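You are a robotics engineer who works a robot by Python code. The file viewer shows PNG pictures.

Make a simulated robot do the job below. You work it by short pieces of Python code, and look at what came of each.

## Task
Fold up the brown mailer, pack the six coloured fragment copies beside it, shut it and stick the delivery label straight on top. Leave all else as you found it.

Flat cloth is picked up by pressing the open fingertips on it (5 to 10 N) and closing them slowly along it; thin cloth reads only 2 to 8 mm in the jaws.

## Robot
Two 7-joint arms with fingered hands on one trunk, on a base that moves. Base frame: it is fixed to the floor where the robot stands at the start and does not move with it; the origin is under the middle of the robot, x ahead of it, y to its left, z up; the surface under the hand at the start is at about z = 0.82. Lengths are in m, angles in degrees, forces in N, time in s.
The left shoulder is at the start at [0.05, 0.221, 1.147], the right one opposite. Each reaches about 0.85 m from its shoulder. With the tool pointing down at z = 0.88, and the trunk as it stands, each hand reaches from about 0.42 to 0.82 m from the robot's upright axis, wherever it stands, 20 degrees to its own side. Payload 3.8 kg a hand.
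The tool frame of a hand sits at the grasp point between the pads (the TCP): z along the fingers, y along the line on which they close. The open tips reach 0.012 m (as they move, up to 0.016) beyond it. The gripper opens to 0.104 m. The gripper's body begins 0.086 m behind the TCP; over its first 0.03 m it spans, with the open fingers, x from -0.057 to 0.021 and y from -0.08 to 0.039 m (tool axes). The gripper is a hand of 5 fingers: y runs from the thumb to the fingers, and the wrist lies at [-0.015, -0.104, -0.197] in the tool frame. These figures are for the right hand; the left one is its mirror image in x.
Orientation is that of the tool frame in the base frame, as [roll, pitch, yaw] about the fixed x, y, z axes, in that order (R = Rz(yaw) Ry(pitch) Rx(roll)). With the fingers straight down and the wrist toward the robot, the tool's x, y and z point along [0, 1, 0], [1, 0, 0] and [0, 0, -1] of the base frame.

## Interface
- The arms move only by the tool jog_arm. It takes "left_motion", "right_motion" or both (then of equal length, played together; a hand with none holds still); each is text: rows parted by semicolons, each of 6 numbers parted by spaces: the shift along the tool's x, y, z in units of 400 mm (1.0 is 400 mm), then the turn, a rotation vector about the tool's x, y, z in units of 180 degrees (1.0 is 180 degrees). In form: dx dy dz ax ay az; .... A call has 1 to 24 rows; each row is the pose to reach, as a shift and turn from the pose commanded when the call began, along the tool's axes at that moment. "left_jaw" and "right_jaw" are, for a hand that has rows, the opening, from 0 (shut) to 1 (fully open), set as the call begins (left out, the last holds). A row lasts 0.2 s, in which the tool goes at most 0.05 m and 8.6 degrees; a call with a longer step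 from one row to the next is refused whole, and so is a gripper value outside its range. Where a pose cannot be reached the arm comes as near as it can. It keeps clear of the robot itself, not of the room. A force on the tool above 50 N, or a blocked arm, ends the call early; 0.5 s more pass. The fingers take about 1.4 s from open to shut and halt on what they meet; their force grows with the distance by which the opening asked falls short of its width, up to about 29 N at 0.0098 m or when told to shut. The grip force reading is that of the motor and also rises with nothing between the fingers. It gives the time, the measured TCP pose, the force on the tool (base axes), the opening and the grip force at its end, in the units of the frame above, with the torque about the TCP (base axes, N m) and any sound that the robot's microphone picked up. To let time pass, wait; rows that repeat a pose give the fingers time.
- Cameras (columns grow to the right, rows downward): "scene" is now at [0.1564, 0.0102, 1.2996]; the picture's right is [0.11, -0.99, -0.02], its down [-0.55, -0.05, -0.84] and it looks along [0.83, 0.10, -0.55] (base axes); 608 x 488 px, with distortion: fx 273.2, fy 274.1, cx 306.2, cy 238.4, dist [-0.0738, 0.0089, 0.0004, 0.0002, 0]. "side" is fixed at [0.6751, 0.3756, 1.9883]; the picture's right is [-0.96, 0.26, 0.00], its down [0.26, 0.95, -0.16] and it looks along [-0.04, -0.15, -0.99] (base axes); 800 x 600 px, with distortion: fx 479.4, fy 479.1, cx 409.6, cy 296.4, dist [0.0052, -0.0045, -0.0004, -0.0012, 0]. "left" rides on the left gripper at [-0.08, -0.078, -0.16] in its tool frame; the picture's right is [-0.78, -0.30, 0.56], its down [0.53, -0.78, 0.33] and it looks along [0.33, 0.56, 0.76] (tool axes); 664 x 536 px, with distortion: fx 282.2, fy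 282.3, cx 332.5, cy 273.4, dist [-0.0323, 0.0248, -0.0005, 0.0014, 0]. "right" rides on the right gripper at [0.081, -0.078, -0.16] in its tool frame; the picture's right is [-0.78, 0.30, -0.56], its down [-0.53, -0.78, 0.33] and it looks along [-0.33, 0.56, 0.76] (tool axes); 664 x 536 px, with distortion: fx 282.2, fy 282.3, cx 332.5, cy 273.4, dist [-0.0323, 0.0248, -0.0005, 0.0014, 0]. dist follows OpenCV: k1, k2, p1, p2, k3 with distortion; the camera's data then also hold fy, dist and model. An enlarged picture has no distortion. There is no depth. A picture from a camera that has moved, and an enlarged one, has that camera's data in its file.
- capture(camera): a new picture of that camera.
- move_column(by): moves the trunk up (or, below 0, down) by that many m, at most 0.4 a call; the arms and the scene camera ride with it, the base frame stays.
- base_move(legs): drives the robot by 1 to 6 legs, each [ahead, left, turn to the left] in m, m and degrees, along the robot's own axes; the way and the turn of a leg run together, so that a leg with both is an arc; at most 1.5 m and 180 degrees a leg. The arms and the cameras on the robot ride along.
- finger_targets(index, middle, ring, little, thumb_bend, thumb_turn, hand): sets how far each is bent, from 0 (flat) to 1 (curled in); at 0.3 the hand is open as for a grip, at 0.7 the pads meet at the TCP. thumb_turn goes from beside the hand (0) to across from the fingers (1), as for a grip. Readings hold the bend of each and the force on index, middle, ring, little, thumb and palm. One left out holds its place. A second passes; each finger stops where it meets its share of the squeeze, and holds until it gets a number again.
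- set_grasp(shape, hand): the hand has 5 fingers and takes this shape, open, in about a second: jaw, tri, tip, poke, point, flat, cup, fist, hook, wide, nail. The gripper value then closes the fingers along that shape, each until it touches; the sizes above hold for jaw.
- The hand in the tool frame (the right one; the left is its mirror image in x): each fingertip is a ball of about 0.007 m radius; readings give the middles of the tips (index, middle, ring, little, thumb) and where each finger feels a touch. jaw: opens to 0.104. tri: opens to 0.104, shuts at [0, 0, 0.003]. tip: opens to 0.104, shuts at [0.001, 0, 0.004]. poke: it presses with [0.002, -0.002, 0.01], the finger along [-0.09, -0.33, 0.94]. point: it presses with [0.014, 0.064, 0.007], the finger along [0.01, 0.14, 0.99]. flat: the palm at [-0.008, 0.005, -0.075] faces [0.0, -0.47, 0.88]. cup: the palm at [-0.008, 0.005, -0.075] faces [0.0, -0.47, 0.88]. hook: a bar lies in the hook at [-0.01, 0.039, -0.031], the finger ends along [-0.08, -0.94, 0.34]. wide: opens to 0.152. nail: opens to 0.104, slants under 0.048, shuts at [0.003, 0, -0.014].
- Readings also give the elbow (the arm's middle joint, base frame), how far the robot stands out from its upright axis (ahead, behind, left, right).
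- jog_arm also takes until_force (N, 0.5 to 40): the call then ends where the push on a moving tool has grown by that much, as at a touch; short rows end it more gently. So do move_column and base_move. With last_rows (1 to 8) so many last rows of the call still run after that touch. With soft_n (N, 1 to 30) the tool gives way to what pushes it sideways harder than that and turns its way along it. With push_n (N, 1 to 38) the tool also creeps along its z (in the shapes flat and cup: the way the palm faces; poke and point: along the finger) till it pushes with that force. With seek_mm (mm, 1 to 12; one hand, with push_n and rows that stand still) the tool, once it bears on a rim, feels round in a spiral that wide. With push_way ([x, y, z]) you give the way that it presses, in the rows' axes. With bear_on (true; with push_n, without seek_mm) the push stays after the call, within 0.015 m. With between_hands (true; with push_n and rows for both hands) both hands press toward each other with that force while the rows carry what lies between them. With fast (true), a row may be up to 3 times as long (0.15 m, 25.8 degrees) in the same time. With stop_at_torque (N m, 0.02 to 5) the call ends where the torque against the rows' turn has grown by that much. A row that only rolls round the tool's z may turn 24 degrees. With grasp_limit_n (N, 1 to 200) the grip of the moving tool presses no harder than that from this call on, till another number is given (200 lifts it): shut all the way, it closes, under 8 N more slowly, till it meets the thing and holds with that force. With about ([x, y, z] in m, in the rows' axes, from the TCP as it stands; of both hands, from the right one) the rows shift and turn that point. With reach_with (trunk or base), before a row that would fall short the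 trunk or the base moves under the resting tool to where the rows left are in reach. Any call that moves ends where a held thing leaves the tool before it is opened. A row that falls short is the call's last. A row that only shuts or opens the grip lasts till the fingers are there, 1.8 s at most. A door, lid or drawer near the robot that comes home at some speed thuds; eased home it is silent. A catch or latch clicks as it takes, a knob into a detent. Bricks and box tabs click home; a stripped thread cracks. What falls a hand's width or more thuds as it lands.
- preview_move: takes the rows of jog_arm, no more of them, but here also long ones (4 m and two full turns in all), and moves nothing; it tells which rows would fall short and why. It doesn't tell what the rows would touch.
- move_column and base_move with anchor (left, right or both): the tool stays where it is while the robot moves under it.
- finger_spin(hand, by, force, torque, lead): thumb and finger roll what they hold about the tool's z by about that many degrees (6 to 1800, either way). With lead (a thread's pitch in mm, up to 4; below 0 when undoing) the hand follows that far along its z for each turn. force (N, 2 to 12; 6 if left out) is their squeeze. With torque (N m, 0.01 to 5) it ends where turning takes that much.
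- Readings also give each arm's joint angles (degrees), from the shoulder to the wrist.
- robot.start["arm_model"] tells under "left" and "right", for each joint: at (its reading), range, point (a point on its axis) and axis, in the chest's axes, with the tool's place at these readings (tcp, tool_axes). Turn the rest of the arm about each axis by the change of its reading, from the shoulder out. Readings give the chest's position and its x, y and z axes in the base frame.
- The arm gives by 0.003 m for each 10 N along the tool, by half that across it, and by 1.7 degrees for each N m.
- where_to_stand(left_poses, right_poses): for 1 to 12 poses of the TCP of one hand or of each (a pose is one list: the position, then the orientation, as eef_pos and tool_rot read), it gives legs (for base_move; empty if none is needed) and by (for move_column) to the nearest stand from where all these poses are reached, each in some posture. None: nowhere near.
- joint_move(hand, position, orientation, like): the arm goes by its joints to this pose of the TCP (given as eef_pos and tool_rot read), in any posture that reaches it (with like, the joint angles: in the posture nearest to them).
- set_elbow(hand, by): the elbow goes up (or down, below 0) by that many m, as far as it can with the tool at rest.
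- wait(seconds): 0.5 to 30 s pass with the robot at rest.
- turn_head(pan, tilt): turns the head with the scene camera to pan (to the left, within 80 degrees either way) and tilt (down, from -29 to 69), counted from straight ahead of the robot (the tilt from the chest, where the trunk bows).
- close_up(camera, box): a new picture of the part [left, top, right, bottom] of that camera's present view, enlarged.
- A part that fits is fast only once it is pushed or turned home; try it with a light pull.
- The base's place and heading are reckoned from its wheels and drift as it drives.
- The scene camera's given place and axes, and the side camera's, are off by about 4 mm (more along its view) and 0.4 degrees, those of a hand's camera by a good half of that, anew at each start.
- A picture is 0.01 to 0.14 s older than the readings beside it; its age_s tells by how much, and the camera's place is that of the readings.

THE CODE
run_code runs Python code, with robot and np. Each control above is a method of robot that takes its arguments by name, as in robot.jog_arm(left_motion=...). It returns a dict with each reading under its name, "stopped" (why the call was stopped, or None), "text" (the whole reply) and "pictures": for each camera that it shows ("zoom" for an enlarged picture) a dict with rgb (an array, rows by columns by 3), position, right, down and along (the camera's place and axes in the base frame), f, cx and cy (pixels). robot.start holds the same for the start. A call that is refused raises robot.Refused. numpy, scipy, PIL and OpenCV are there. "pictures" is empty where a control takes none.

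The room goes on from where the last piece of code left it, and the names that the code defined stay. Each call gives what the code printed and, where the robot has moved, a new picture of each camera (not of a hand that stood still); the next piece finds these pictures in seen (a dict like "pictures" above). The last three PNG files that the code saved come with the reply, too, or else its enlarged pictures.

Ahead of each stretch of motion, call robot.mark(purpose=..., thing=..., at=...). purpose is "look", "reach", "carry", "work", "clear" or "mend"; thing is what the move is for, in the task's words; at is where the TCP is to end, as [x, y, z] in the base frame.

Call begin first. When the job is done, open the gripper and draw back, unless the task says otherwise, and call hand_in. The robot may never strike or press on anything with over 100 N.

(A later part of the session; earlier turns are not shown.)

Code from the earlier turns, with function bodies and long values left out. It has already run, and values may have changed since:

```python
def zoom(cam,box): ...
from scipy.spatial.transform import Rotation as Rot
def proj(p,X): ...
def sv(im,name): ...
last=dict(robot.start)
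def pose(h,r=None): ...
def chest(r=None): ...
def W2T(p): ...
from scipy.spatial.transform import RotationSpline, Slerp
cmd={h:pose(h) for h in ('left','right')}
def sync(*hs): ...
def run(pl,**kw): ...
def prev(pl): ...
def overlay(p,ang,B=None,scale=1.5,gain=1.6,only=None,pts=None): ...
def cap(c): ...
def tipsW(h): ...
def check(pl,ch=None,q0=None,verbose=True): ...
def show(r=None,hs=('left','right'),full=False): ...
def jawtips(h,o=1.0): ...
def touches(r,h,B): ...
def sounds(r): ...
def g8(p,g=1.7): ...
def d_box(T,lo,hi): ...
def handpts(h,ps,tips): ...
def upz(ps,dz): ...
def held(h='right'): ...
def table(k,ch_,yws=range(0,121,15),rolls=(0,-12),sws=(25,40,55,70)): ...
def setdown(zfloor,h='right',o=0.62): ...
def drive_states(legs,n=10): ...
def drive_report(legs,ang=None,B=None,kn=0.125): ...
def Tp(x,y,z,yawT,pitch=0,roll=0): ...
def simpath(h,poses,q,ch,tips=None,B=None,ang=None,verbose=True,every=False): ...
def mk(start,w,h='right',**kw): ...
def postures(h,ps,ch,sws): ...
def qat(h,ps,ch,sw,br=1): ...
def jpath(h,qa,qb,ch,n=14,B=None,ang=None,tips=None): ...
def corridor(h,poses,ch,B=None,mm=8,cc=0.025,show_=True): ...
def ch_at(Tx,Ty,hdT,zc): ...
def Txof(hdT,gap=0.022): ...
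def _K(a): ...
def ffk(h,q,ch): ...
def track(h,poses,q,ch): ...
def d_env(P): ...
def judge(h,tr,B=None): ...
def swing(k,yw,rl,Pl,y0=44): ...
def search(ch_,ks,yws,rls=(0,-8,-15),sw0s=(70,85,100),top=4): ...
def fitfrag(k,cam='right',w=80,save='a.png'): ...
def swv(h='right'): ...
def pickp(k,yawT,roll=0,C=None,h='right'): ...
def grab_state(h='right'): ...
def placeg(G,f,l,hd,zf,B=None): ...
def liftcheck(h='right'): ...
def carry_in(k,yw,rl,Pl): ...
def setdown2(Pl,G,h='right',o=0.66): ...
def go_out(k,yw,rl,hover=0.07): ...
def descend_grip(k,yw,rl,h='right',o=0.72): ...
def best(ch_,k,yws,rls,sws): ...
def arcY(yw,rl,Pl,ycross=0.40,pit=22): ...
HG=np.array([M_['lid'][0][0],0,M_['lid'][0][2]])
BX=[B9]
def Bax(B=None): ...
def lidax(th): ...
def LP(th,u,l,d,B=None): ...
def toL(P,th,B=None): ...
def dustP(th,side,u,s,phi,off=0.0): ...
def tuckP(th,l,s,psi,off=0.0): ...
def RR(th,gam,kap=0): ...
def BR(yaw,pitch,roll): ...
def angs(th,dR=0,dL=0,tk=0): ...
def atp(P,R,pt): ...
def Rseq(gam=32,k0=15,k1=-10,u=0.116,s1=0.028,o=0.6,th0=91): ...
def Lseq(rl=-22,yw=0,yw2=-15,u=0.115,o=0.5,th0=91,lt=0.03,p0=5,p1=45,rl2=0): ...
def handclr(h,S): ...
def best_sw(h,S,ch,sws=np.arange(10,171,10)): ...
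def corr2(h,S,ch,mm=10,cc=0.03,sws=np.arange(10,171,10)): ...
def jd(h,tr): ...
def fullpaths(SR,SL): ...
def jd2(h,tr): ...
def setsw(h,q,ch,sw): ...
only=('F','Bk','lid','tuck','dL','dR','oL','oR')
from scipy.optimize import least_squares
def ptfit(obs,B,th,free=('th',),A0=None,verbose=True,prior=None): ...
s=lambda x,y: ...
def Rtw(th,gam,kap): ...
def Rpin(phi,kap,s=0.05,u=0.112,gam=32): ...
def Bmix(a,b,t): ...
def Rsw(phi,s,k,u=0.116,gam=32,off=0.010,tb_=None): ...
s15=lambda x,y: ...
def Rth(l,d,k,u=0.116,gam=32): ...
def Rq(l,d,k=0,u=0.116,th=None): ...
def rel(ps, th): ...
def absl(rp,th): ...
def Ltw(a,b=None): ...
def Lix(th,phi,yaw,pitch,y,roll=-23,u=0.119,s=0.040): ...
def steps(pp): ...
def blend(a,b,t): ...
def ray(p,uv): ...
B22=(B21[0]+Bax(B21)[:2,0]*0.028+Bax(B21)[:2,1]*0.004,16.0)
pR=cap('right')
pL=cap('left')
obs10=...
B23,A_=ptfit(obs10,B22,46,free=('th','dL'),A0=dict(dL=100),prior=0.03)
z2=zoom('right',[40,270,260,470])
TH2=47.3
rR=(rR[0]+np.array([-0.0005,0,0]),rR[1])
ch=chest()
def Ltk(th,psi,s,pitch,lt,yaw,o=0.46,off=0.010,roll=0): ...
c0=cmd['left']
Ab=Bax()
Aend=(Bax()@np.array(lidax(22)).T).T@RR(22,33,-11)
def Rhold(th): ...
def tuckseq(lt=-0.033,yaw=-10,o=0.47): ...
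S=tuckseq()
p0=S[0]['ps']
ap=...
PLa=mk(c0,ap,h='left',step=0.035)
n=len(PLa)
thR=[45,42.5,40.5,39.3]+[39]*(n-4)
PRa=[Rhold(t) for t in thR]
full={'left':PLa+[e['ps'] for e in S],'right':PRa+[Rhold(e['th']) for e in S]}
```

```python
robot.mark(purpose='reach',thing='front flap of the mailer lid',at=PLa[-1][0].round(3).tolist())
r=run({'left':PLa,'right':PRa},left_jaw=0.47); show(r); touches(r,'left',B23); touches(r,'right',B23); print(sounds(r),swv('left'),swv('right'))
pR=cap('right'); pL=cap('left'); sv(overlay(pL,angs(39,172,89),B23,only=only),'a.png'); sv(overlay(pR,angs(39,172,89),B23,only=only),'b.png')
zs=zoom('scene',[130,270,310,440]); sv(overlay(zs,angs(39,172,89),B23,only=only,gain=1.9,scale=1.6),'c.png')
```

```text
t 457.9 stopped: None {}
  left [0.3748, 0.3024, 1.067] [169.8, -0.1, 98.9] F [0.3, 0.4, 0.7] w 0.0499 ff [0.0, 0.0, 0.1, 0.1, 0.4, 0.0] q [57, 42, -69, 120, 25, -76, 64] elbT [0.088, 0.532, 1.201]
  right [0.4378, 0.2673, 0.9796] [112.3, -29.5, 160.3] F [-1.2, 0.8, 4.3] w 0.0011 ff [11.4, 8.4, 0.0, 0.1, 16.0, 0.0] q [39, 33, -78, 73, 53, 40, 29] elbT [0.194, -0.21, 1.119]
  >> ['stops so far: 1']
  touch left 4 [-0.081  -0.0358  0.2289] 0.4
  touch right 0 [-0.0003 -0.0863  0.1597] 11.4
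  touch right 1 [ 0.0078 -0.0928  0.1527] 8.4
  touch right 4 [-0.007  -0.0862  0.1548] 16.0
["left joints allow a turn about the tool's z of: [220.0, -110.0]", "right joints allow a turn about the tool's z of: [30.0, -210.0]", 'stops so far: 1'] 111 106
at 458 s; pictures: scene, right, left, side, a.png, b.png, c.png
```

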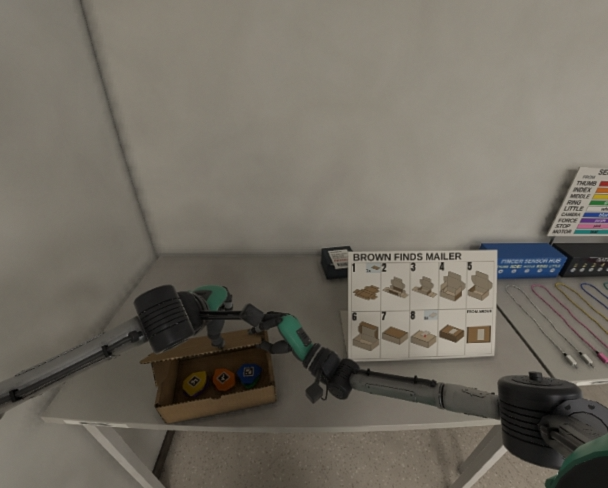

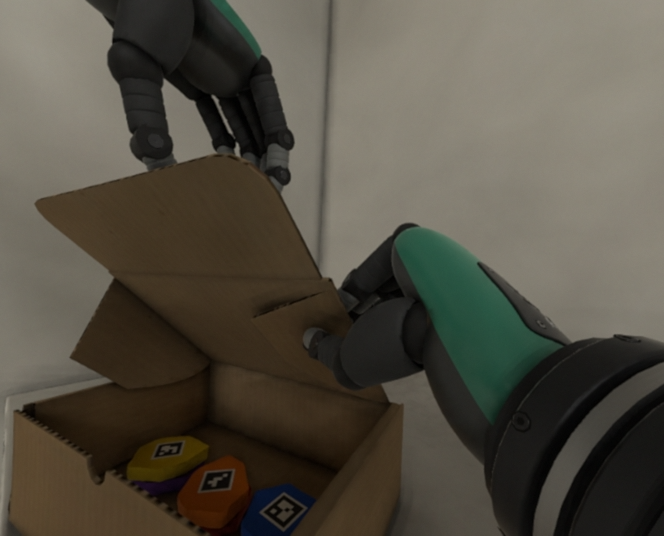

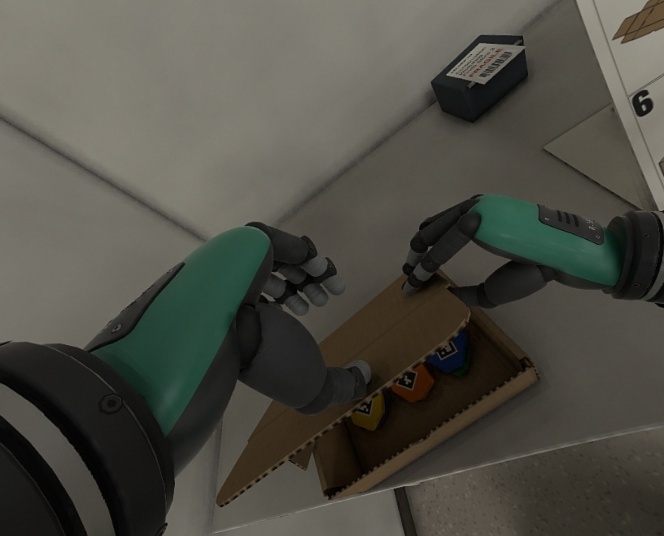

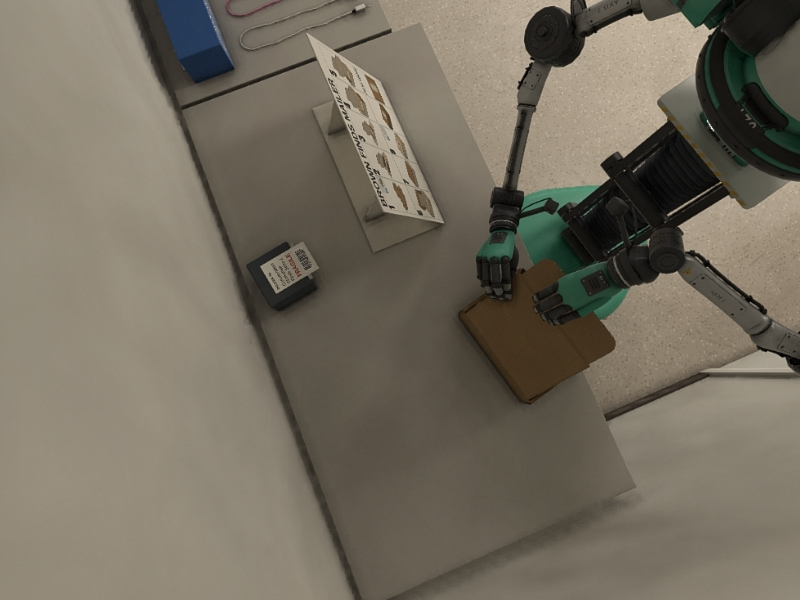

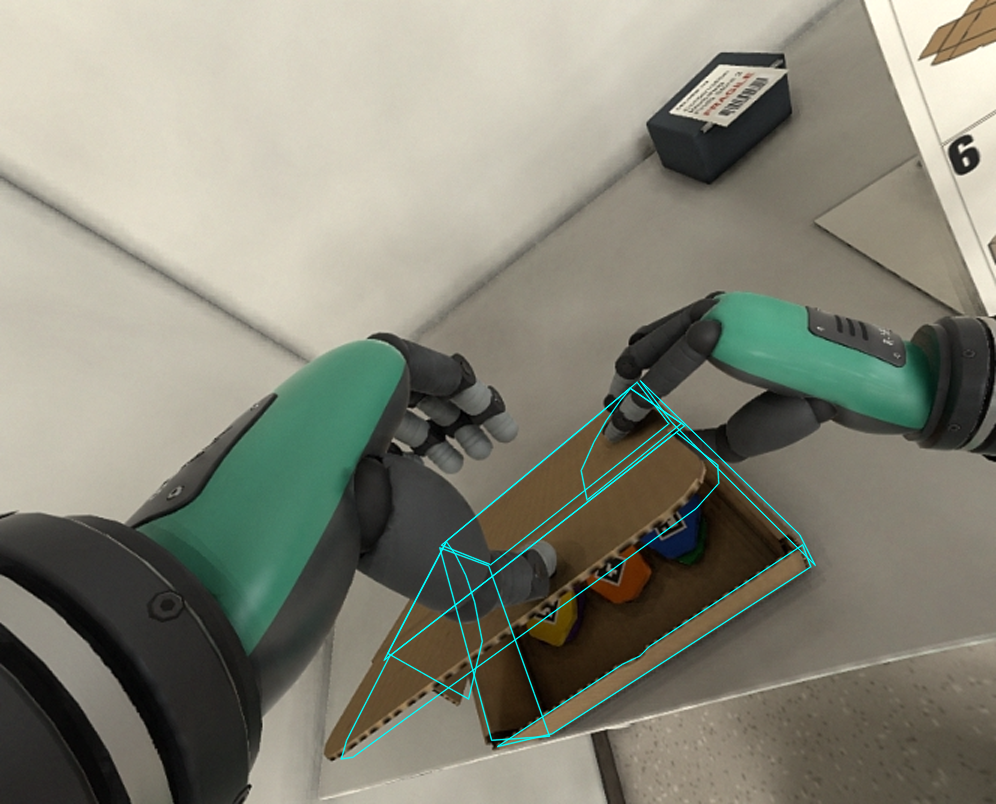

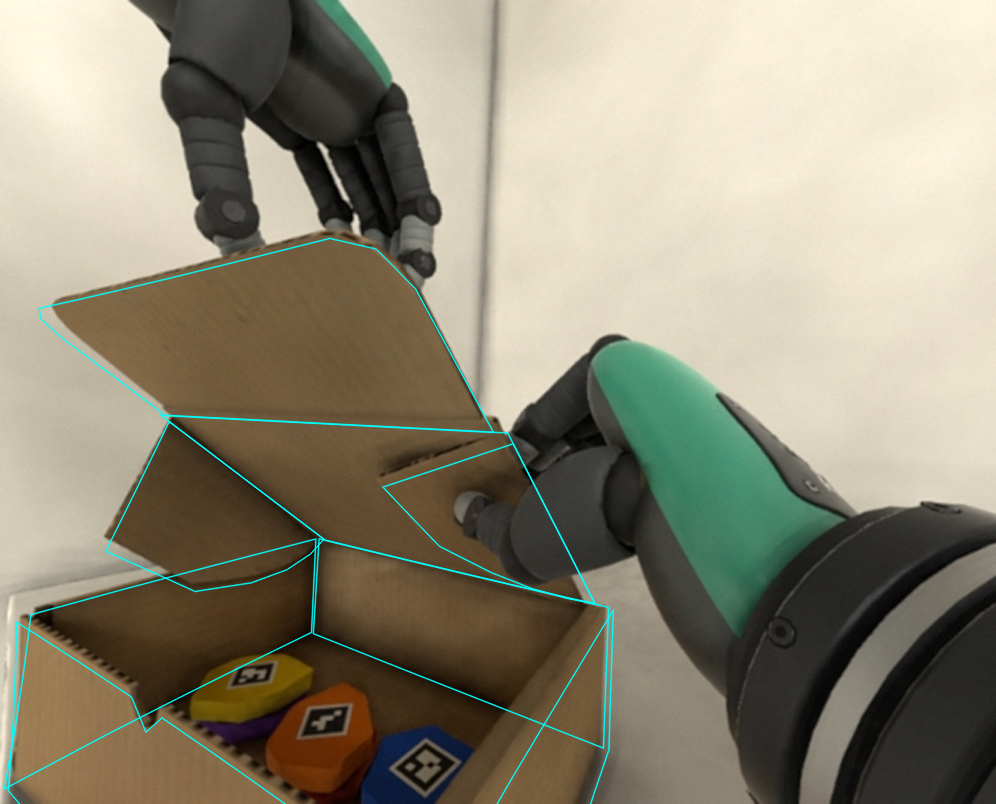

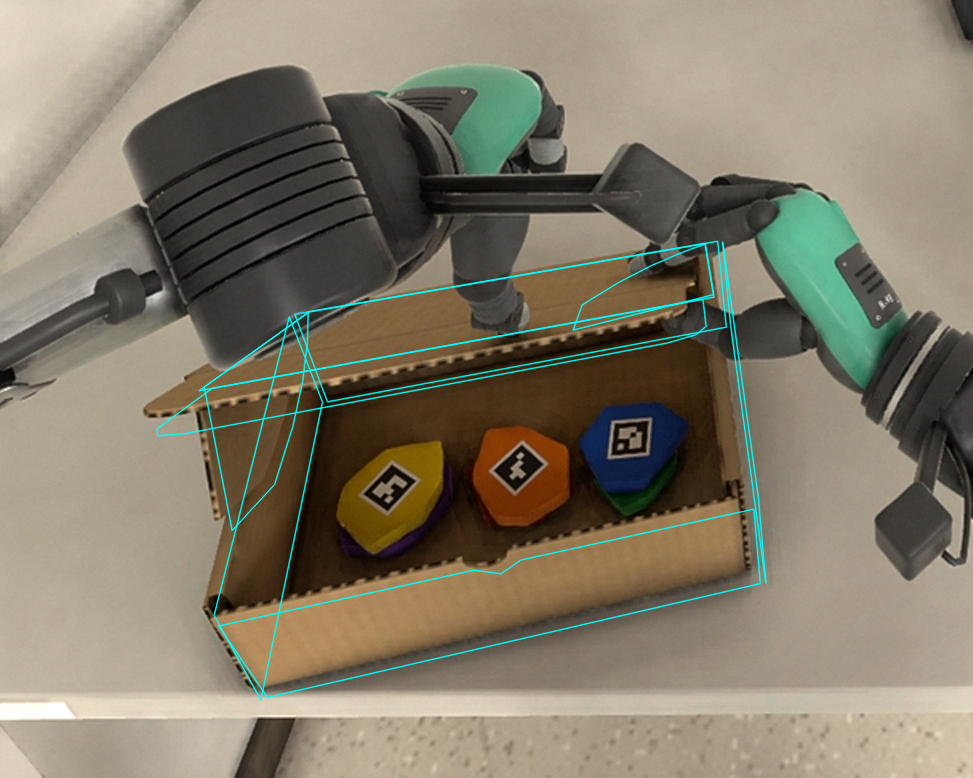

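```python
obs11=[(pR,s15(496,418),('lid',0.164,-0.1175,0)),(pR,s15(585,605),('lid',0.001,-0.1175,0)),(pR,s15(165,418),('lid',0.164,0.1175,0)),(pR,s15(107,537),('dL',0.132,0.0725,0)),(pR,s15(192,584),('dL',0.072,0.0725,0)),(pR,s15(316,544),('lid',0,0.1175,0)),(pR,s15(312,635),('b',0.082,0.121,0.003)),(pR,s15(20,617),('b',-0.087,0.1255,0.082)),
       (pL,s15(372,662),('lid',0.164,0.1175,0)),(pL,s15(497,744),('b',-0.087,0.1255,0.082)),(pL,s15(458,703),('dL',0.132,0.0725,0)),(pL,s15(800,550),('b',-0.087,-0.1255,0.082))]
B24,A_=ptfit(obs11,B23,41,free=('th','dL'),A0=dict(dL=87),prior=0.03); BX[0]=B24; TH3=A_['th']
print(toL(pose('right')[0],TH3).round(4),toL(tipsW('right'),TH3).round(4)[[0,1,4]],toL(tipsW('left'),TH3).round(4)[[0,1,4]])
print('R axes in lid',np.round(rel(pose('right'),TH3)[1],2), 'cmd-meas',(cmd['right'][0]-pose('right')[0]).round(4),(cmd['left'][0]-pose('left')[0]).round(4))
z2=zoom('right',[0,340,240,536]); sv(g8(z2,2.2),'c.png')
```

```text
[0.4052 0.3554] 18.28 {'th': 41.0, 'dR': 0.0, 'dL': 89.2, 'tk': 0.0} res mm [[0.8, 0.4], [2.8, -0.3], [-2.0, -8.2], [-3.4, 2.6], [-1.9, 1.0], [5.8, -4.2], [-0.9, -1.2], [-0.4, 0.4], [1.7, -3.1], [-4.8, 1.4], [1.7, -1.7], [-2.1, -0.4]]
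[ 0.1126 -0.0938 -0.0036] [[ 0.1122 -0.0896 -0.0071]
 [ 0.1012 -0.0966 -0.0082]
 [ 0.1136 -0.0904  0.0079]] [[ 0.1839 -0.0514 -0.0592]
 [ 0.183  -0.0352 -0.0618]
 [ 0.2243 -0.036  -0.0113]]
R axes in lid [[ 0.84  0.08 -0.54]
 [ 0.54  0.02  0.84]
 [ 0.08 -1.   -0.03]] cmd-meas [ 0.0008 -0.0032 -0.0023] [-0.001  -0.0018 -0.0001]
at 458 s; pictures: c.png
```

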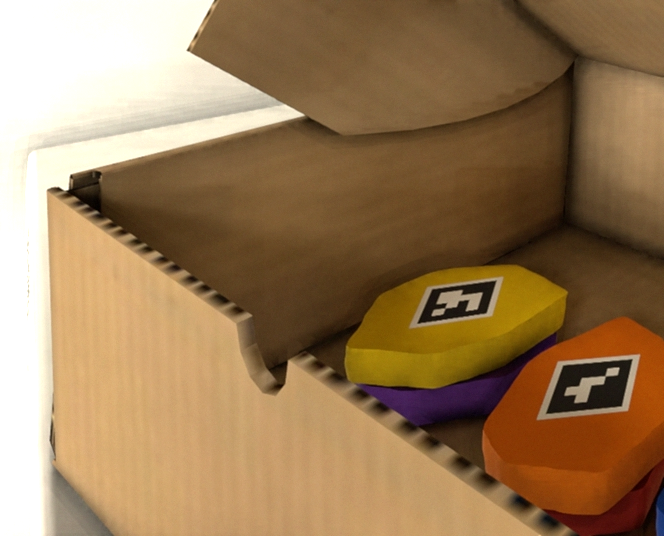

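```python
sync(); rR=rel(pose('right'),TH3); rR=(rR[0]+np.array([0.0005,0,0]),rR[1])
def Rhold(th):
    e=np.clip((TH3-th)/(TH3-24),0,1); return absl((rR[0],Slerp([0,1],Rot.from_matrix([rR[1],Aend]))(e).as_matrix()),th)
T=[(41,8,0.061,13),(41,24,0.060,19),(40.5,40,0.059,25),(40,56,0.057,31),(39,71,0.055,37),(38,85,0.053,42.5),(36.5,97,0.051,47),(35,104,0.050,50),(34,106,0.0495,51)]
S=[dict(ps=Ltk(t,p,s_,pt,-0.035,-10,0.47),A=angs(t,172,89,max(p,0)),o=0.47,th=t) for t,p,s_,pt in T]
pl={'left':[e['ps'] for e in S],'right':[Rhold(e['th']) for e in S]}
handclr('left',S[4:]); print(steps([cmd['left']]+pl['left']),prev(pl)[:30])
robot.mark(purpose='work',thing='front flap of the mailer lid',at=pl['left'][-1][0].round(3).tolist())
r=run(pl); show(r); touches(r,'left',B24); touches(r,'right',B24); print(sounds(r),swv('left'),swv('right'))
pR=cap('right'); pL=cap('left'); sv(overlay(pL,angs(34,172,89,106),B24,only=only),'a.png'); sv(overlay(pR,angs(34,172,89,106),B24,only=only),'b.png')
zs=zoom('scene',[130,270,310,440]); sv(overlay(zs,angs(34,172,89,106),B24,only=only,gain=1.9,scale=1.6),'c.png')
```

```text
[0.386 0.25  1.007] wr [0.18 0.26 1.1 ] {'tuck': (1, 'thumb'), 'lid': (8, 'f1')}
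   [0.39  0.251 0.996] wr [0.18 0.26 1.07] {'tuck': (0, 'thumb'), 'lid': (2, 'f0'), 'dR': (29, 'f0')}
   [0.395 0.252 0.987] wr [0.18 0.26 1.04] {'tuck': (1, 'thumb'), 'lid': (2, 'f0'), 'dR': (24, 'f0')}
   [0.398 0.253 0.98 ] wr [0.18 0.26 1.03] {'tuck': (1, 'thumb'), 'lid': (3, 'f0'), 'dR': (21, 'f0')}
   [0.398 0.253 0.978] wr [0.18 0.26 1.02] {'tuck': (1, 'thumb'), 'lid': (4, 'f0'), 'dR': (21, 'f0')}
[(0.009, 2.9), (0.015, 6.0), (0.016, 6.0), (0.015, 6.0), (0.014, 6.0), (0.012, 5.5), (0.011, 4.5), (0.007, 3.0), (0.003, 1.0)] every row is in reach
left fin
t 460.3 stopped: None {}
  left [0.3602, 0.2989, 0.9807] [129.5, 0.3, 98.1] F [-6.8, 0.1, 9.9] w 0.0493 ff [0.0, 0.0, 0.0, 0.0, 10.9, 0.0] q [32, 44, -82, 112, -57, -62, 106] elbT [0.008, 0.528, 1.132]
  right [0.4324, 0.2634, 0.9637] [113.1, -25.2, 160.6] F [5.2, -0.8, -2.6] w 0.0007 ff [3.2, 8.6, 2.9, 3.0, 25.6, 0.0] q [38, 32, -79, 71, 50, 42, 28] elbT [0.195, -0.211, 1.122]
  >> ['stops so far: 1']
  touch left 4 [-0.073  -0.0379  0.1269] 10.9
  touch right 0 [-0.0083 -0.0943  0.1364] 3.2
  touch right 1 [ 0.0133 -0.0959  0.1355] 8.6
  touch right 2 [ 0.0229 -0.1102  0.1376] 2.9
  touch right 3 [ 0.0242 -0.1286  0.126 ] 3.0
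  touch right 4 [-0.0076 -0.0973  0.13  ] 25.6
["left joints allow a turn about the tool's z of: [120.0, -160.0]", "right joints allow a turn about the tool's z of: [40.0, -210.0]", 'stops so far: 1'] 115 104
at 460 s; pictures: scene, right, left, side, a.png, b.png, c.png
```

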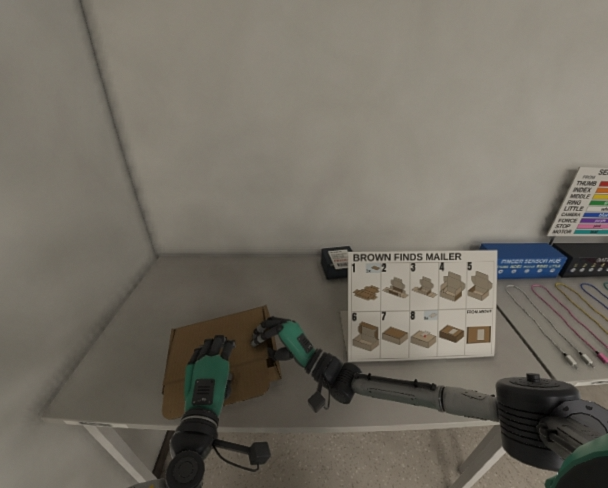

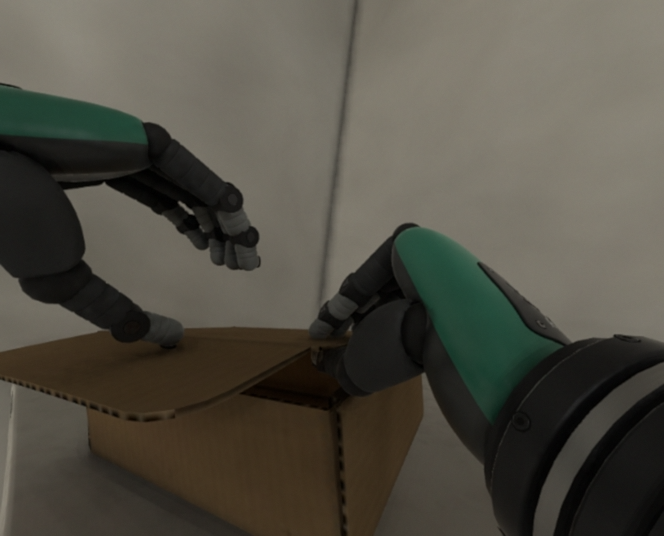

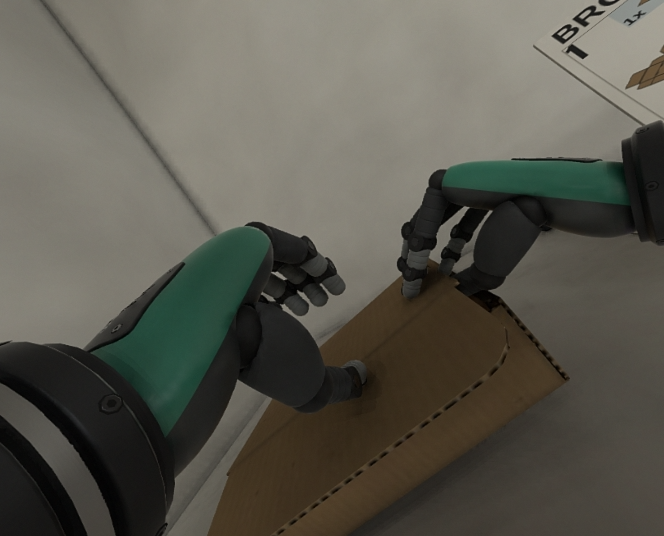

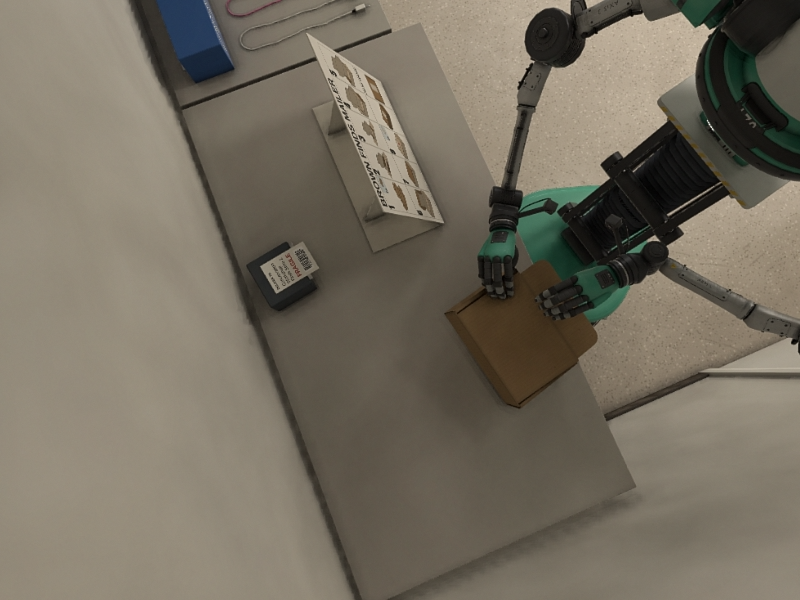

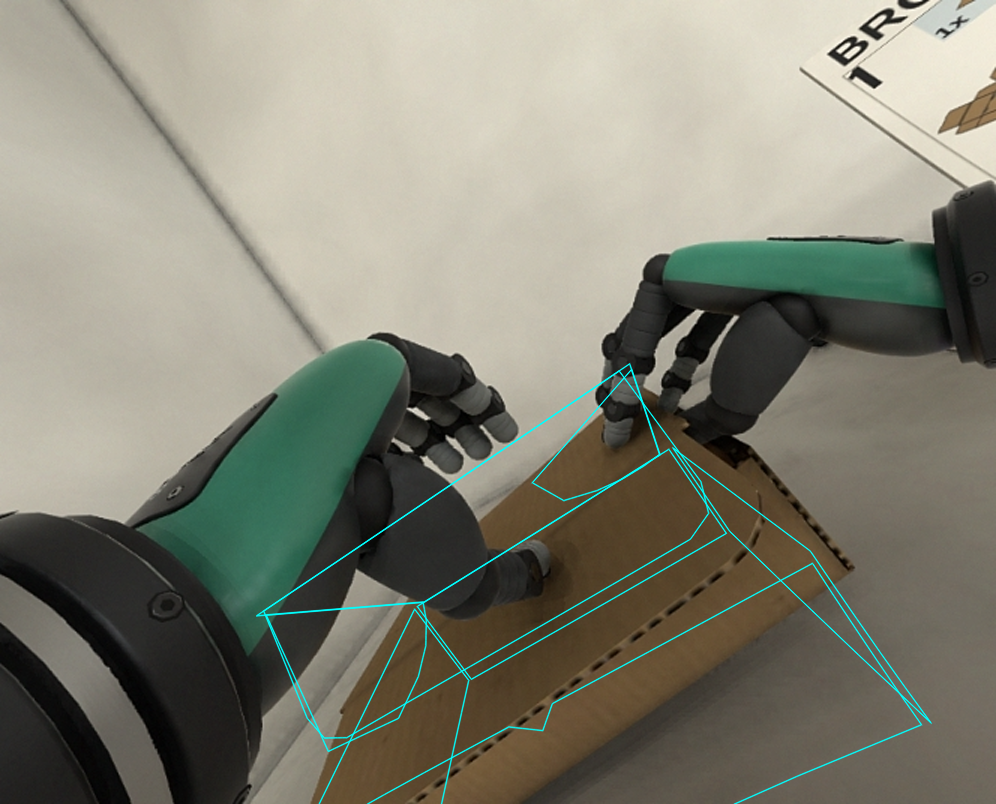

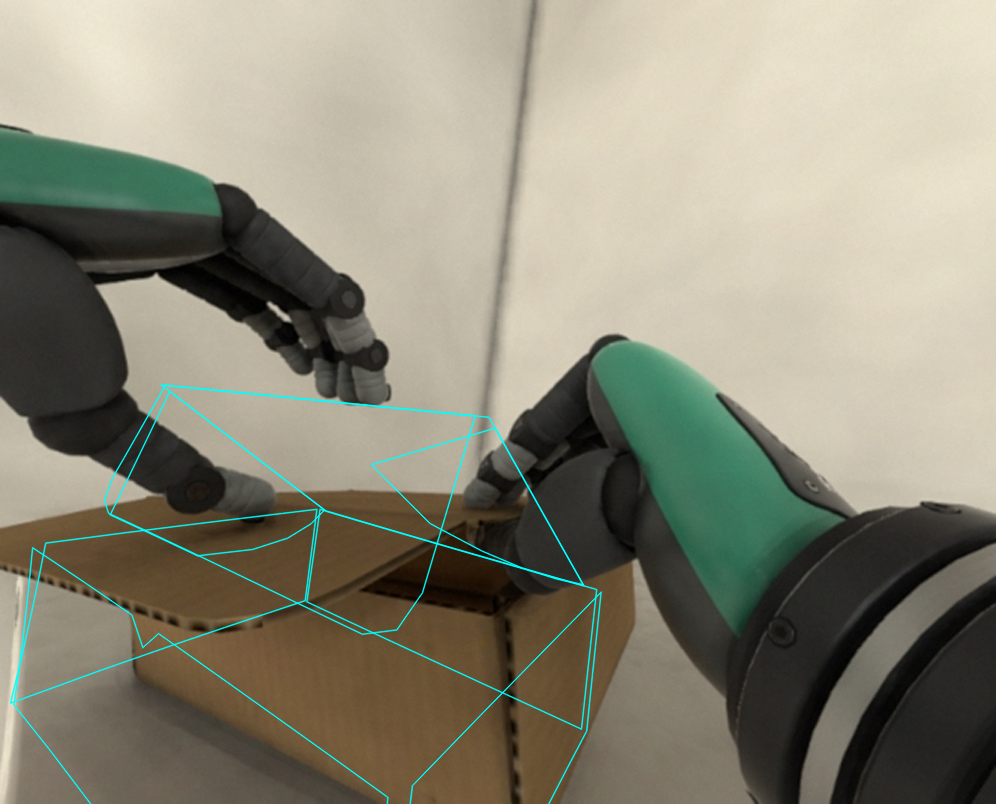

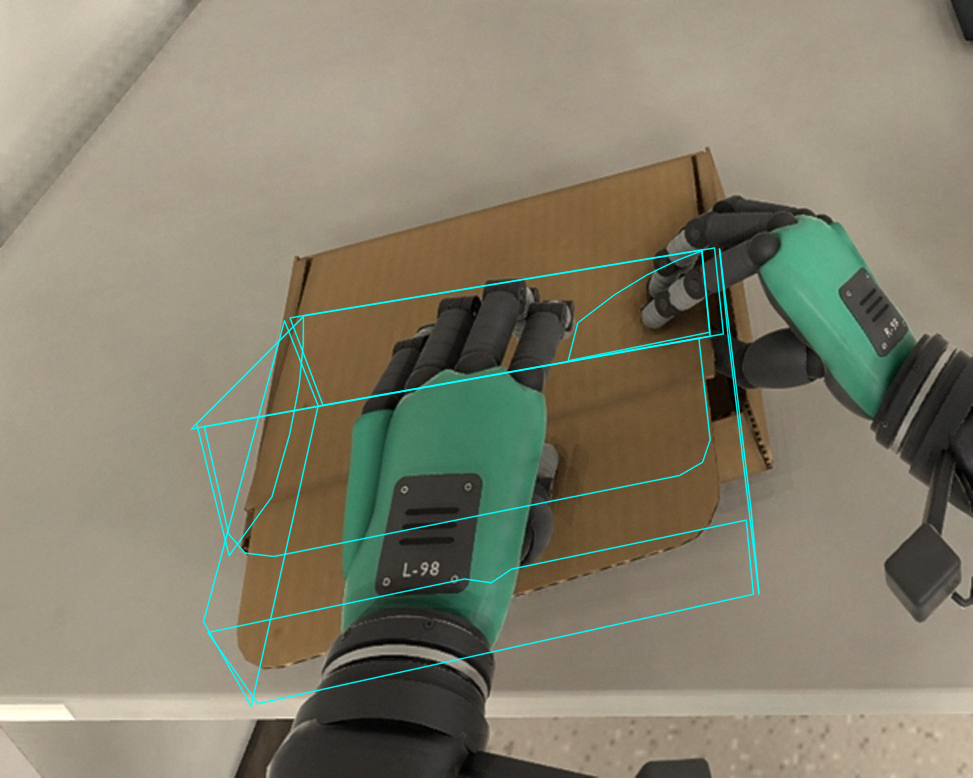

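```python
pR=cap('right'); pL=cap('left'); z2=zoom('right',[0,290,450,536]); sv(g8(z2,2.0),'a.png'); z3=zoom('side',[430,230,630,450]); sv(g8(z3,1.8),'b.png'); z1=zoom('left',[200,220,600,536]); sv(g8(z1,2.2),'c.png')
```

```text
at 460 s; pictures: a.png, b.png, c.png
```

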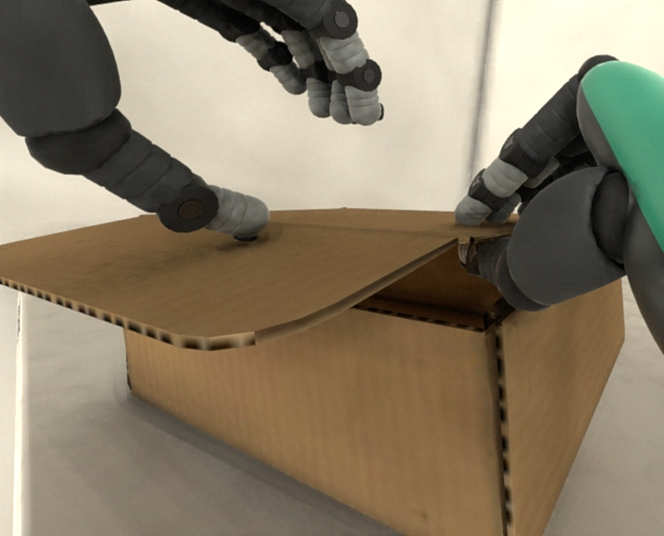

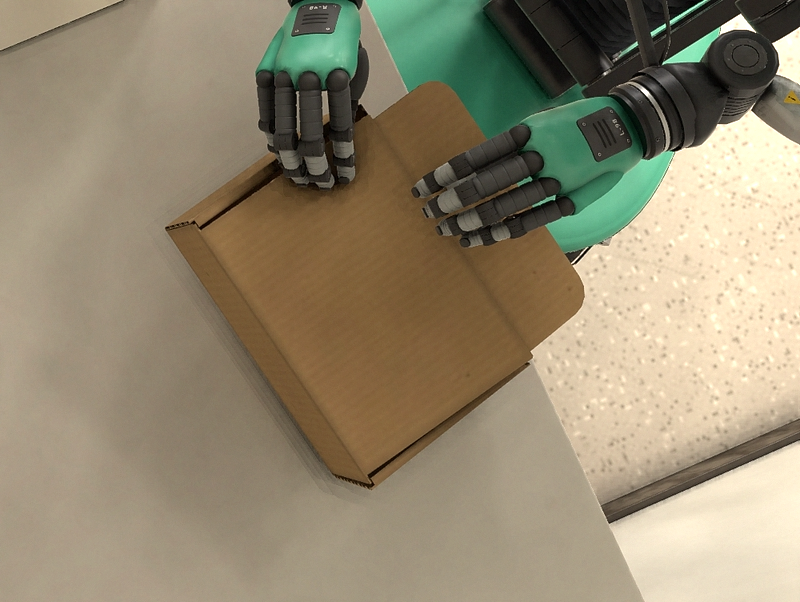

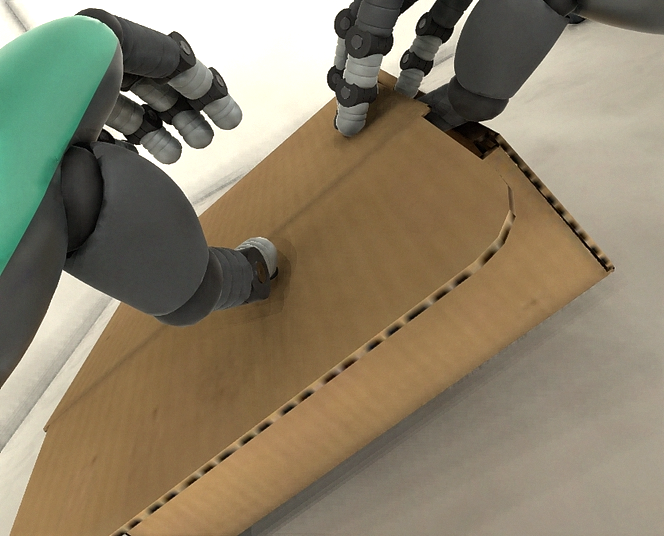

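```python
def Plocal(spec,A):
    k=spec[0]; U,L,N=lidax(A['th'])
    if k=='lid': u,l,d=spec[1:]
    elif k in('dR','dL'):
        sd=1 if k=='dL' else -1; p=np.radians(A[k]); u=spec[1]; l=sd*(0.1175+spec[2]*np.cos(p)); d=spec[2]*np.sin(p)
    elif k=='tk':
        p=np.radians(A['tk']); u=0.164+spec[2]*np.cos(p); l=spec[1]; d=spec[2]*np.sin(p)
    else: return np.array(spec[1:])
    return HG+u*U+l*L+d*N
def fit6(obs,B,A0,free=('th',),offs=None,prior=0.02,p0=(0,0,0)):
    A0=dict(dict(th=0,dR=90,dL=90,tk=90),**A0)
    def un(x):
        A=dict(A0)
        for k,v in zip(free,x[6:]): A[k]=A0[k]+v
        return np.r_[np.array(B[0])+x[:2]*0.001,0.82+x[2]*0.001],Rot.from_euler('ZYX',[B[1]+x[3],x[4],x[5]],degrees=True).as_matrix(),A
    def res(x):
        O,R,A=un(x); r=[]
        for p,uv,spec in obs:
            P=O+R@Plocal(spec,A)
            if p['position'][2]>1.9: P=P+SOFF
            r.extend((proj(p,np.array([P]))[0]-uv)/p['f']*np.linalg.norm(P-np.array(p['position']))*1000)
        return np.r_[r,x[6:]*prior]
    s=least_squares(res,np.r_[0,0,p0[0],0,p0[1],p0[2],np.zeros(len(free))]); O,R,A=un(s.x)
    print(O.round(4),'yaw,pitch,roll',np.round(Rot.from_matrix(R).as_euler('ZYX',degrees=True),1),{k:round(float(v),1) for k,v in A.items()},'res',np.round(s.fun[:2*len(obs)].reshape(-1,2),1).tolist())
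    print('bottom corner heights (FR,FL,BR,BL)',[round((O+R@np.array([f,l,0]))[2]-0.82,4) for f in (-0.085,0.085) for l in (-0.128,0.128)])
    return O,R,A
SOFF=np.array([-0.005,0.008,0])
obs12=[(z2,(463,241),('lid',0.164,-0.1175,0)),(z1,(428,107),('lid',0.164,-0.1175,0)),(z1,(43,431),('lid',0.164,0.1175,0)),(z3,(533,361),('lid',0.164,0.1175,0)),
 (z2,(497,322),('b',-0.087,-0.1265,0.082)),(z1,(497,143),('b',-0.087,-0.1265,0.082)),(z1,(613,270),('b',-0.085,-0.128,0.001)),(z2,(129,389),('b',-0.085,0.128,0.001)),
 (z3,(193,224),('lid',0,-0.1255,0)),(z3,(371,487),('lid',0,0.1255,0)),(z3,(165,230),('b',0.086,-0.129,0.001)),(z2,(624,340),('b',0.086,-0.129,0.001)),(z3,(336,477),('b',0.086,0.129,0.001)),
 (z2,(175,340),('tk',-0.09,0.075)),(z1,(478,264),('tk',-0.09,0.075))]
O6,R6,A6_=fit6(obs12,(B24[0]+[0.04,0],20),dict(th=10,tk=20),free=('th','tk'),p0=(20,-10,0))
toB=lambda P:(np.array(P)-O6)@R6
toL6=lambda P:np.stack([(toB(P)-HG)@a for a in lidax(A6_['th'])],-1)
print('R tips',toL6(tipsW('right')).round(4)); print('L thumb',toL6(tipsW('left')[4]).round(4)); print('R axes',np.round(np.array(lidax(A6_['th']))@R6.T@pose('right')[1],2))
```

```text
[0.446  0.35   0.8506] yaw,pitch,roll [19.6 -7.5 -7.4] {'th': 7.5, 'dR': 90.0, 'dL': 90.0, 'tk': 8.4} res [[5.0, 2.0], [-0.3, 0.6], [-2.0, -2.7], [-3.8, -0.6], [-1.9, 4.4], [-1.9, -0.9], [-4.0, 0.3], [-7.0, 1.8], [-0.2, -2.0], [-2.0, -1.1], [-0.6, -2.6], [0.5, -4.4], [-3.5, 1.9], [-1.1, 2.3], [-2.8, -1.5]]
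bottom corner heights (FR,FL,BR,BL) [np.float64(0.0359), np.float64(0.003), np.float64(0.0582), np.float64(0.0253)]
R tips [[ 0.1197 -0.0892 -0.0064]
 [ 0.1021 -0.0941 -0.0067]
 [ 0.0883 -0.1059 -0.0045]
 [ 0.089  -0.1217  0.0083]
 [ 0.1193 -0.0919  0.01  ]]
L thumb [ 0.1888 -0.029  -0.0078]
R axes [[ 0.71 -0.55 -0.43]
 [ 0.5  -0.04  0.87]
 [-0.49 -0.83  0.25]]
at 460 s; pictures: none, as the robot has not moved
```

```python
print([l for l in r['text'].split('\n') if 'torque' in l])
FLc=O6+R6@np.array([-0.085,0.128,0]); yawF=19.6+0.3
Af=Bax(((0,0),yawF)); B25=((FLc-Af@np.array([-0.085,0.128,0]))[:2],yawF); print(B25,W2T(np.r_[B25[0],0]))
pinR=toL6(pose('right')[0]); print('R pinch',pinR.round(4),'cmd-meas',(cmd['right'][0]-pose('right')[0]).round(4),(cmd['left'][0]-pose('left')[0]).round(4))
BX[0]=B25
for th in (16,13,10):
    ps=(LP(th,*pinR),cmd['right'][1]); print(th,(ps[0]-pose('right')[0]).round(4),np.round(rel(ps,th)[1],2).tolist(),'L thumb',toL(tipsW('left')[4],th).round(4))
    handclr('right',[dict(ps=ps,A=angs(th,172,89,5),o=0.03)])
def dwall(ps,R_,O_):
    P,Rr,nm=handpts('right',ps,np.array(last['right_fingertips'])); X=(P-O_)@R_; d=d_box(X,(-0.083,-0.130,0),(0.085,-0.121,0.083))-Rr; m=nm=='thumb'; m|=nm=='thenar'; return d[m].min().round(4),X[m][d[m].argmin()].round(3)
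print('now',dwall(pose('right'),R6,O6)); print([dwall((LP(th,*pinR),cmd['right'][1]),Af,np.r_[B25[0],0.82]) for th in (16,13,10)])
```

```text
['left_wrist_torque: [-0.06, 0.36, -0.05]', 'right_wrist_torque: [0.13, -0.52, -0.13]']
(array([0.44960332, 0.35064281]), 19.900000000000002) [0.49000526 0.29152765 0.        ]
R pinch [ 0.1147 -0.0916 -0.0087] cmd-meas [-0.0033  0.001   0.0055] [ 0.0032  0.0024 -0.0032]
16 [ 0.0278 -0.0064 -0.0208] [[0.8, -0.31, -0.52], [0.56, 0.06, 0.83], [-0.22, -0.95, 0.22]] L thumb [ 0.2108 -0.0125  0.0067]
   [0.489 0.197 0.943] wr [ 0.4  -0.01  0.92] {'dR': (-9, 'thumb'), 'lid': (-8, 'thumb'), 'oR': (14, 'thumb'), 'iR': (14, 'thumb'), 'tuck': (15, 'thumb'), 'F': (26, 'thenar')}
13 [ 0.026  -0.007  -0.0265] [[0.79, -0.35, -0.5], [0.56, 0.06, 0.83], [-0.26, -0.93, 0.25]] L thumb [ 0.2108 -0.0125 -0.0044]
   [0.487 0.197 0.937] wr [ 0.4  -0.01  0.91] {'lid': (-9, 'thumb'), 'dR': (-9, 'thumb'), 'oR': (8, 'thumb'), 'iR': (8, 'thumb'), 'tuck': (13, 'thumb'), 'F': (21, 'thenar')}
10 [ 0.0244 -0.0076 -0.0322] [[0.77, -0.4, -0.49], [0.56, 0.06, 0.83], [-0.3, -0.91, 0.27]] L thumb [ 0.2103 -0.0125 -0.0154]
   [0.485 0.197 0.931] wr [ 0.39 -0.01  0.91] {'lid': (-9, 'thumb'), 'dR': (-9, 'thumb'), 'iR': (2, 'thumb'), 'oR': (3, 'thumb'), 'tuck': (11, 'thumb'), 'F': (16, 'thenar')}
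now (np.float64(-0.009), array([-0.068, -0.124,  0.085]))
[(np.float64(0.0065), array([-0.06 , -0.127,  0.1  ])), (np.float64(0.0008), array([-0.062, -0.127,  0.095])), (np.float64(-0.005), array([-0.064, -0.127,  0.089]))]
at 460 s; pictures: none, as the robot has not moved
```

```python
cR=cmd['right']; cL=cmd['left']; tgt=(LP(11,*pinR),cR[1])
wR=[blend(cR,tgt,t) for t in (0.08,0.22,0.38,0.54,0.70,0.85,0.96,1,1,1,1,1)]
Lh=Ltk(11,4,0.064,52,-0.064,-8,0.8); Lh=upz(Lh,0.008)
wL=[upz(cL,z_) for z_ in (0.0005,0.0015,0.002,0.002,0.002,0.003,0.005)]
m=(0.5*(wL[-1][0]+Lh[0])+np.array([0,0,0.008]),blend(cL,Lh,0.5)[1]); wL+=mk(wL[-1],[m,Lh],h='left',n=5)
print(steps([cL]+wL)); check({'left':wL,'right':wR}); print(prev({'left':wL,'right':wR})[:30])
T1=[(11,p,s_,pt) for p,s_,pt in ((4,0.064,52),(25,0.064,54),(50,0.063,56),(68,0.062,58))]+[(17,78,0.062,58),(22,84,0.061,58),(27,90,0.060,59),(30,96,0.058,60),(30,104,0.056,61),(24,104,0.054,63)]
S=[dict(ps=Ltk(t,p,s_,pt,-0.064,-8,0.8),A=angs(t,172,89,p),o=0.8,th=t) for t,p,s_,pt in T1]; handclr('left',S)
Rr_=lambda th:(LP(th,*pinR),Rot.from_rotvec(np.radians(0.6*(th-11))*Bax()[:,1]).as_matrix()@cR[1])
for e in S:
    A_,ra,na=handpts('left',e['ps'],jawtips('left',0.8)); B_,rb,nb=handpts('right',Rr_(e['th']),np.array(last['right_fingertips'])); D=np.linalg.norm(A_[:,None]-B_[None],axis=2)-ra[:,None]-rb[None]; i,j=np.unravel_index(D.argmin(),D.shape); print(e['th'],D.min().round(3),na[i],nb[j],end=' | ')
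tr=track('left',mk(Lh,[e['ps'] for e in S],h='left'),np.array(last['left_joint angles']),chest()); print(jd2('left',tr),np.round(tr[-1][0]))
```

```text
[(0.0, 0.0), (0.001, 0.0), (0.001, 0.0), (0.0, 0.0), (0.0, 0.0), (0.001, 0.0), (0.002, 0.0), (0.007, 0.4), (0.014, 0.8), (0.014, 1.0), (0.014, 1.0), (0.007, 0.5)]
12 rows {'ik_left': (-0.0, 11, 0.0), 'lim_left': (30.764, 8), 'ik_right': (-0.0, 11, 0.0), 'lim_right': (48.86, 7), 'wall': (0.166, 6, 'left', 'elbow'), 'backwall': (0.482, 7, 'right', 'f2'), 'card': (0.073, 7, 'right', 'j6'), 'table': (0.046, 11, 'right', 'j6'), 'hands': (0.048, 0, 'f0', 'f0')} {'left': [32, 34, -82, 111, -56, -70, 97], 'right': [42, 26, -84, 55, 46, 50, 37]}
every row is in reach
left fin
   [0.399 0.201 0.992] wr [0.18 0.2  1.03] {'tuck': (0, 'thumb')}
   [0.395 0.201 0.97 ] wr [0.17 0.2  1.  ] {'tuck': (1, 'thumb')}
   [0.403 0.203 0.945] wr [0.18 0.2  0.97] {'tuck': (0, 'thumb'), 'F': (31, 'thumb')}
   [0.414 0.205 0.931] wr [0.19 0.2  0.95] {'tuck': (1, 'thumb'), 'F': (19, 'thumb'), 'lid': (29, 'f0')}
   [0.421 0.207 0.945] wr [0.2  0.2  0.96] {'tuck': (0, 'thumb'), 'F': (10, 'thumb'), 'lid': (27, 'f0')}
   [0.427 0.208 0.958] wr [0.2  0.2  0.97] {'tuck': (0, 'thumb'), 'F': (10, 'thumb'), 'lid': (28, 'f0')}
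   [0.434 0.21  0.972] wr [0.21 0.21 0.98] {'tuck': (0, 'thumb'), 'F': (18, 'thumb'), 'lid': (29, 'f0')}
   [0.44  0.211 0.98 ] wr [0.22 0.21 0.99] {'tuck': (0, 'thumb'), 'F': (25, 'thumb'), 'lid': (31, 'f0')}
   [0.447 0.213 0.978] wr [0.22 0.21 0.98] {'tuck': (0, 'thumb'), 'F': (24, 'thumb'), 'lid': (32, 'f0')}
   [0.443 0.213 0.963] wr [0.22 0.21 0.96] {'tuck': (0, 'thumb'), 'F': (8, 'thumb'), 'lid': (34, 'f0')}
11 0.065 f0 f0 | 11 0.056 f0 f0 | 11 0.042 f0 f0 | 11 0.032 f0 f0 | 17 0.031 f0 f0 | 22 0.032 f0 f0 | 27 0.035 f0 f0 | 30 0.035 f0 f0 | 30 0.032 f0 f0 | 24 0.029 f0 f0 | {'cl': 0.211, 'lim': 37, 'j': 4, 'dq': 10, 'err': 0.0, 'd': 0.48, 'sw': (120, 125), 'q6': 67} [ 33.  27. -84.  89. -73. -69. 116.]
at 460 s; pictures: scene, side
```

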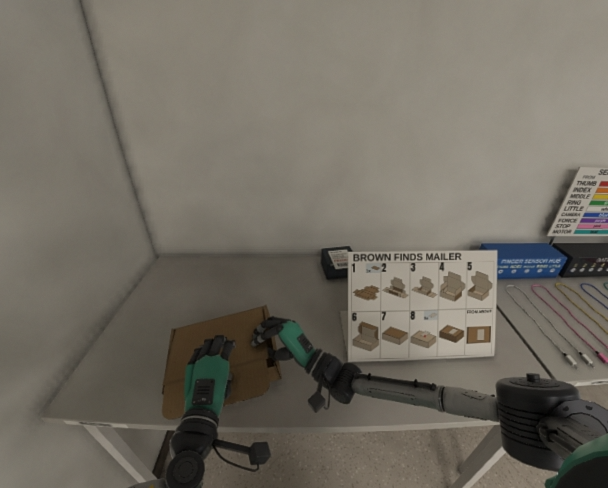

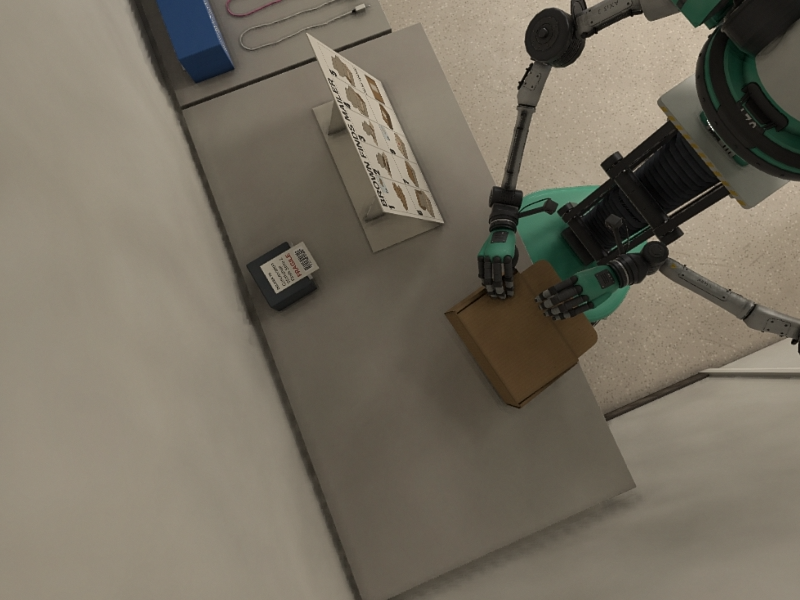

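```python
robot.mark(purpose='mend',thing='brown mailer',at=tgt[0].round(3).tolist())
r=run({'left':wL[:7],'right':wR[:6]+[tgt]}); show(r); touches(r,'left',B25); touches(r,'right',B25); print(sounds(r),[l for l in r['text'].split('\n') if 'torque' in l])
pR=cap('right'); pL=cap('left'); sv(overlay(pL,angs(11,172,89,4),B25,only=only),'a.png'); sv(overlay(pR,angs(11,172,89,4),B25,only=only),'b.png')
zs=zoom('scene',[130,270,310,440]); sv(overlay(zs,angs(11,172,89,4),B25,only=only,gain=1.9,scale=1.6),'c.png')
```

```text
t 462.2 stopped: None {}
  left [0.361, 0.2991, 0.9831] [129.2, 0.4, 98.3] F [1.1, -1.0, 0.8] w 0.0544 ff [0.1, 0.0, 0.0, 0.0, 1.5, 0.1] q [32, 44, -82, 112, -57, -62, 106] elbT [0.011, 0.527, 1.13]
  right [0.4561, 0.2559, 0.9332] [113.0, -25.4, 161.6] F [-1.8, 1.8, 1.8] w 0.0013 ff [12.1, 8.6, 0.1, 0.0, 19.5, 0.0] q [41, 26, -83, 55, 45, 50, 37] elbT [0.203, -0.178, 1.118]
  >> ['stops so far: 1']
  touch left 4 [-0.1181 -0.0187  0.1237] 1.5
  touch right 0 [-0.0308 -0.0868  0.1084] 12.1
  touch right 1 [-0.0102 -0.0914  0.1047] 8.6
  touch right 4 [-0.0317 -0.0903  0.1024] 19.5
["left joints allow a turn about the tool's z of: [120.0, -160.0]", "right joints allow a turn about the tool's z of: [50.0, -40.0]", 'stops so far: 1'] ['left_wrist_torque: [-0.04, 0.02, 0.01]', 'right_wrist_torque: [0.16, -0.17, 0.05]']
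at 462 s; pictures: scene, right, left, side, a.png, b.png, c.png
```

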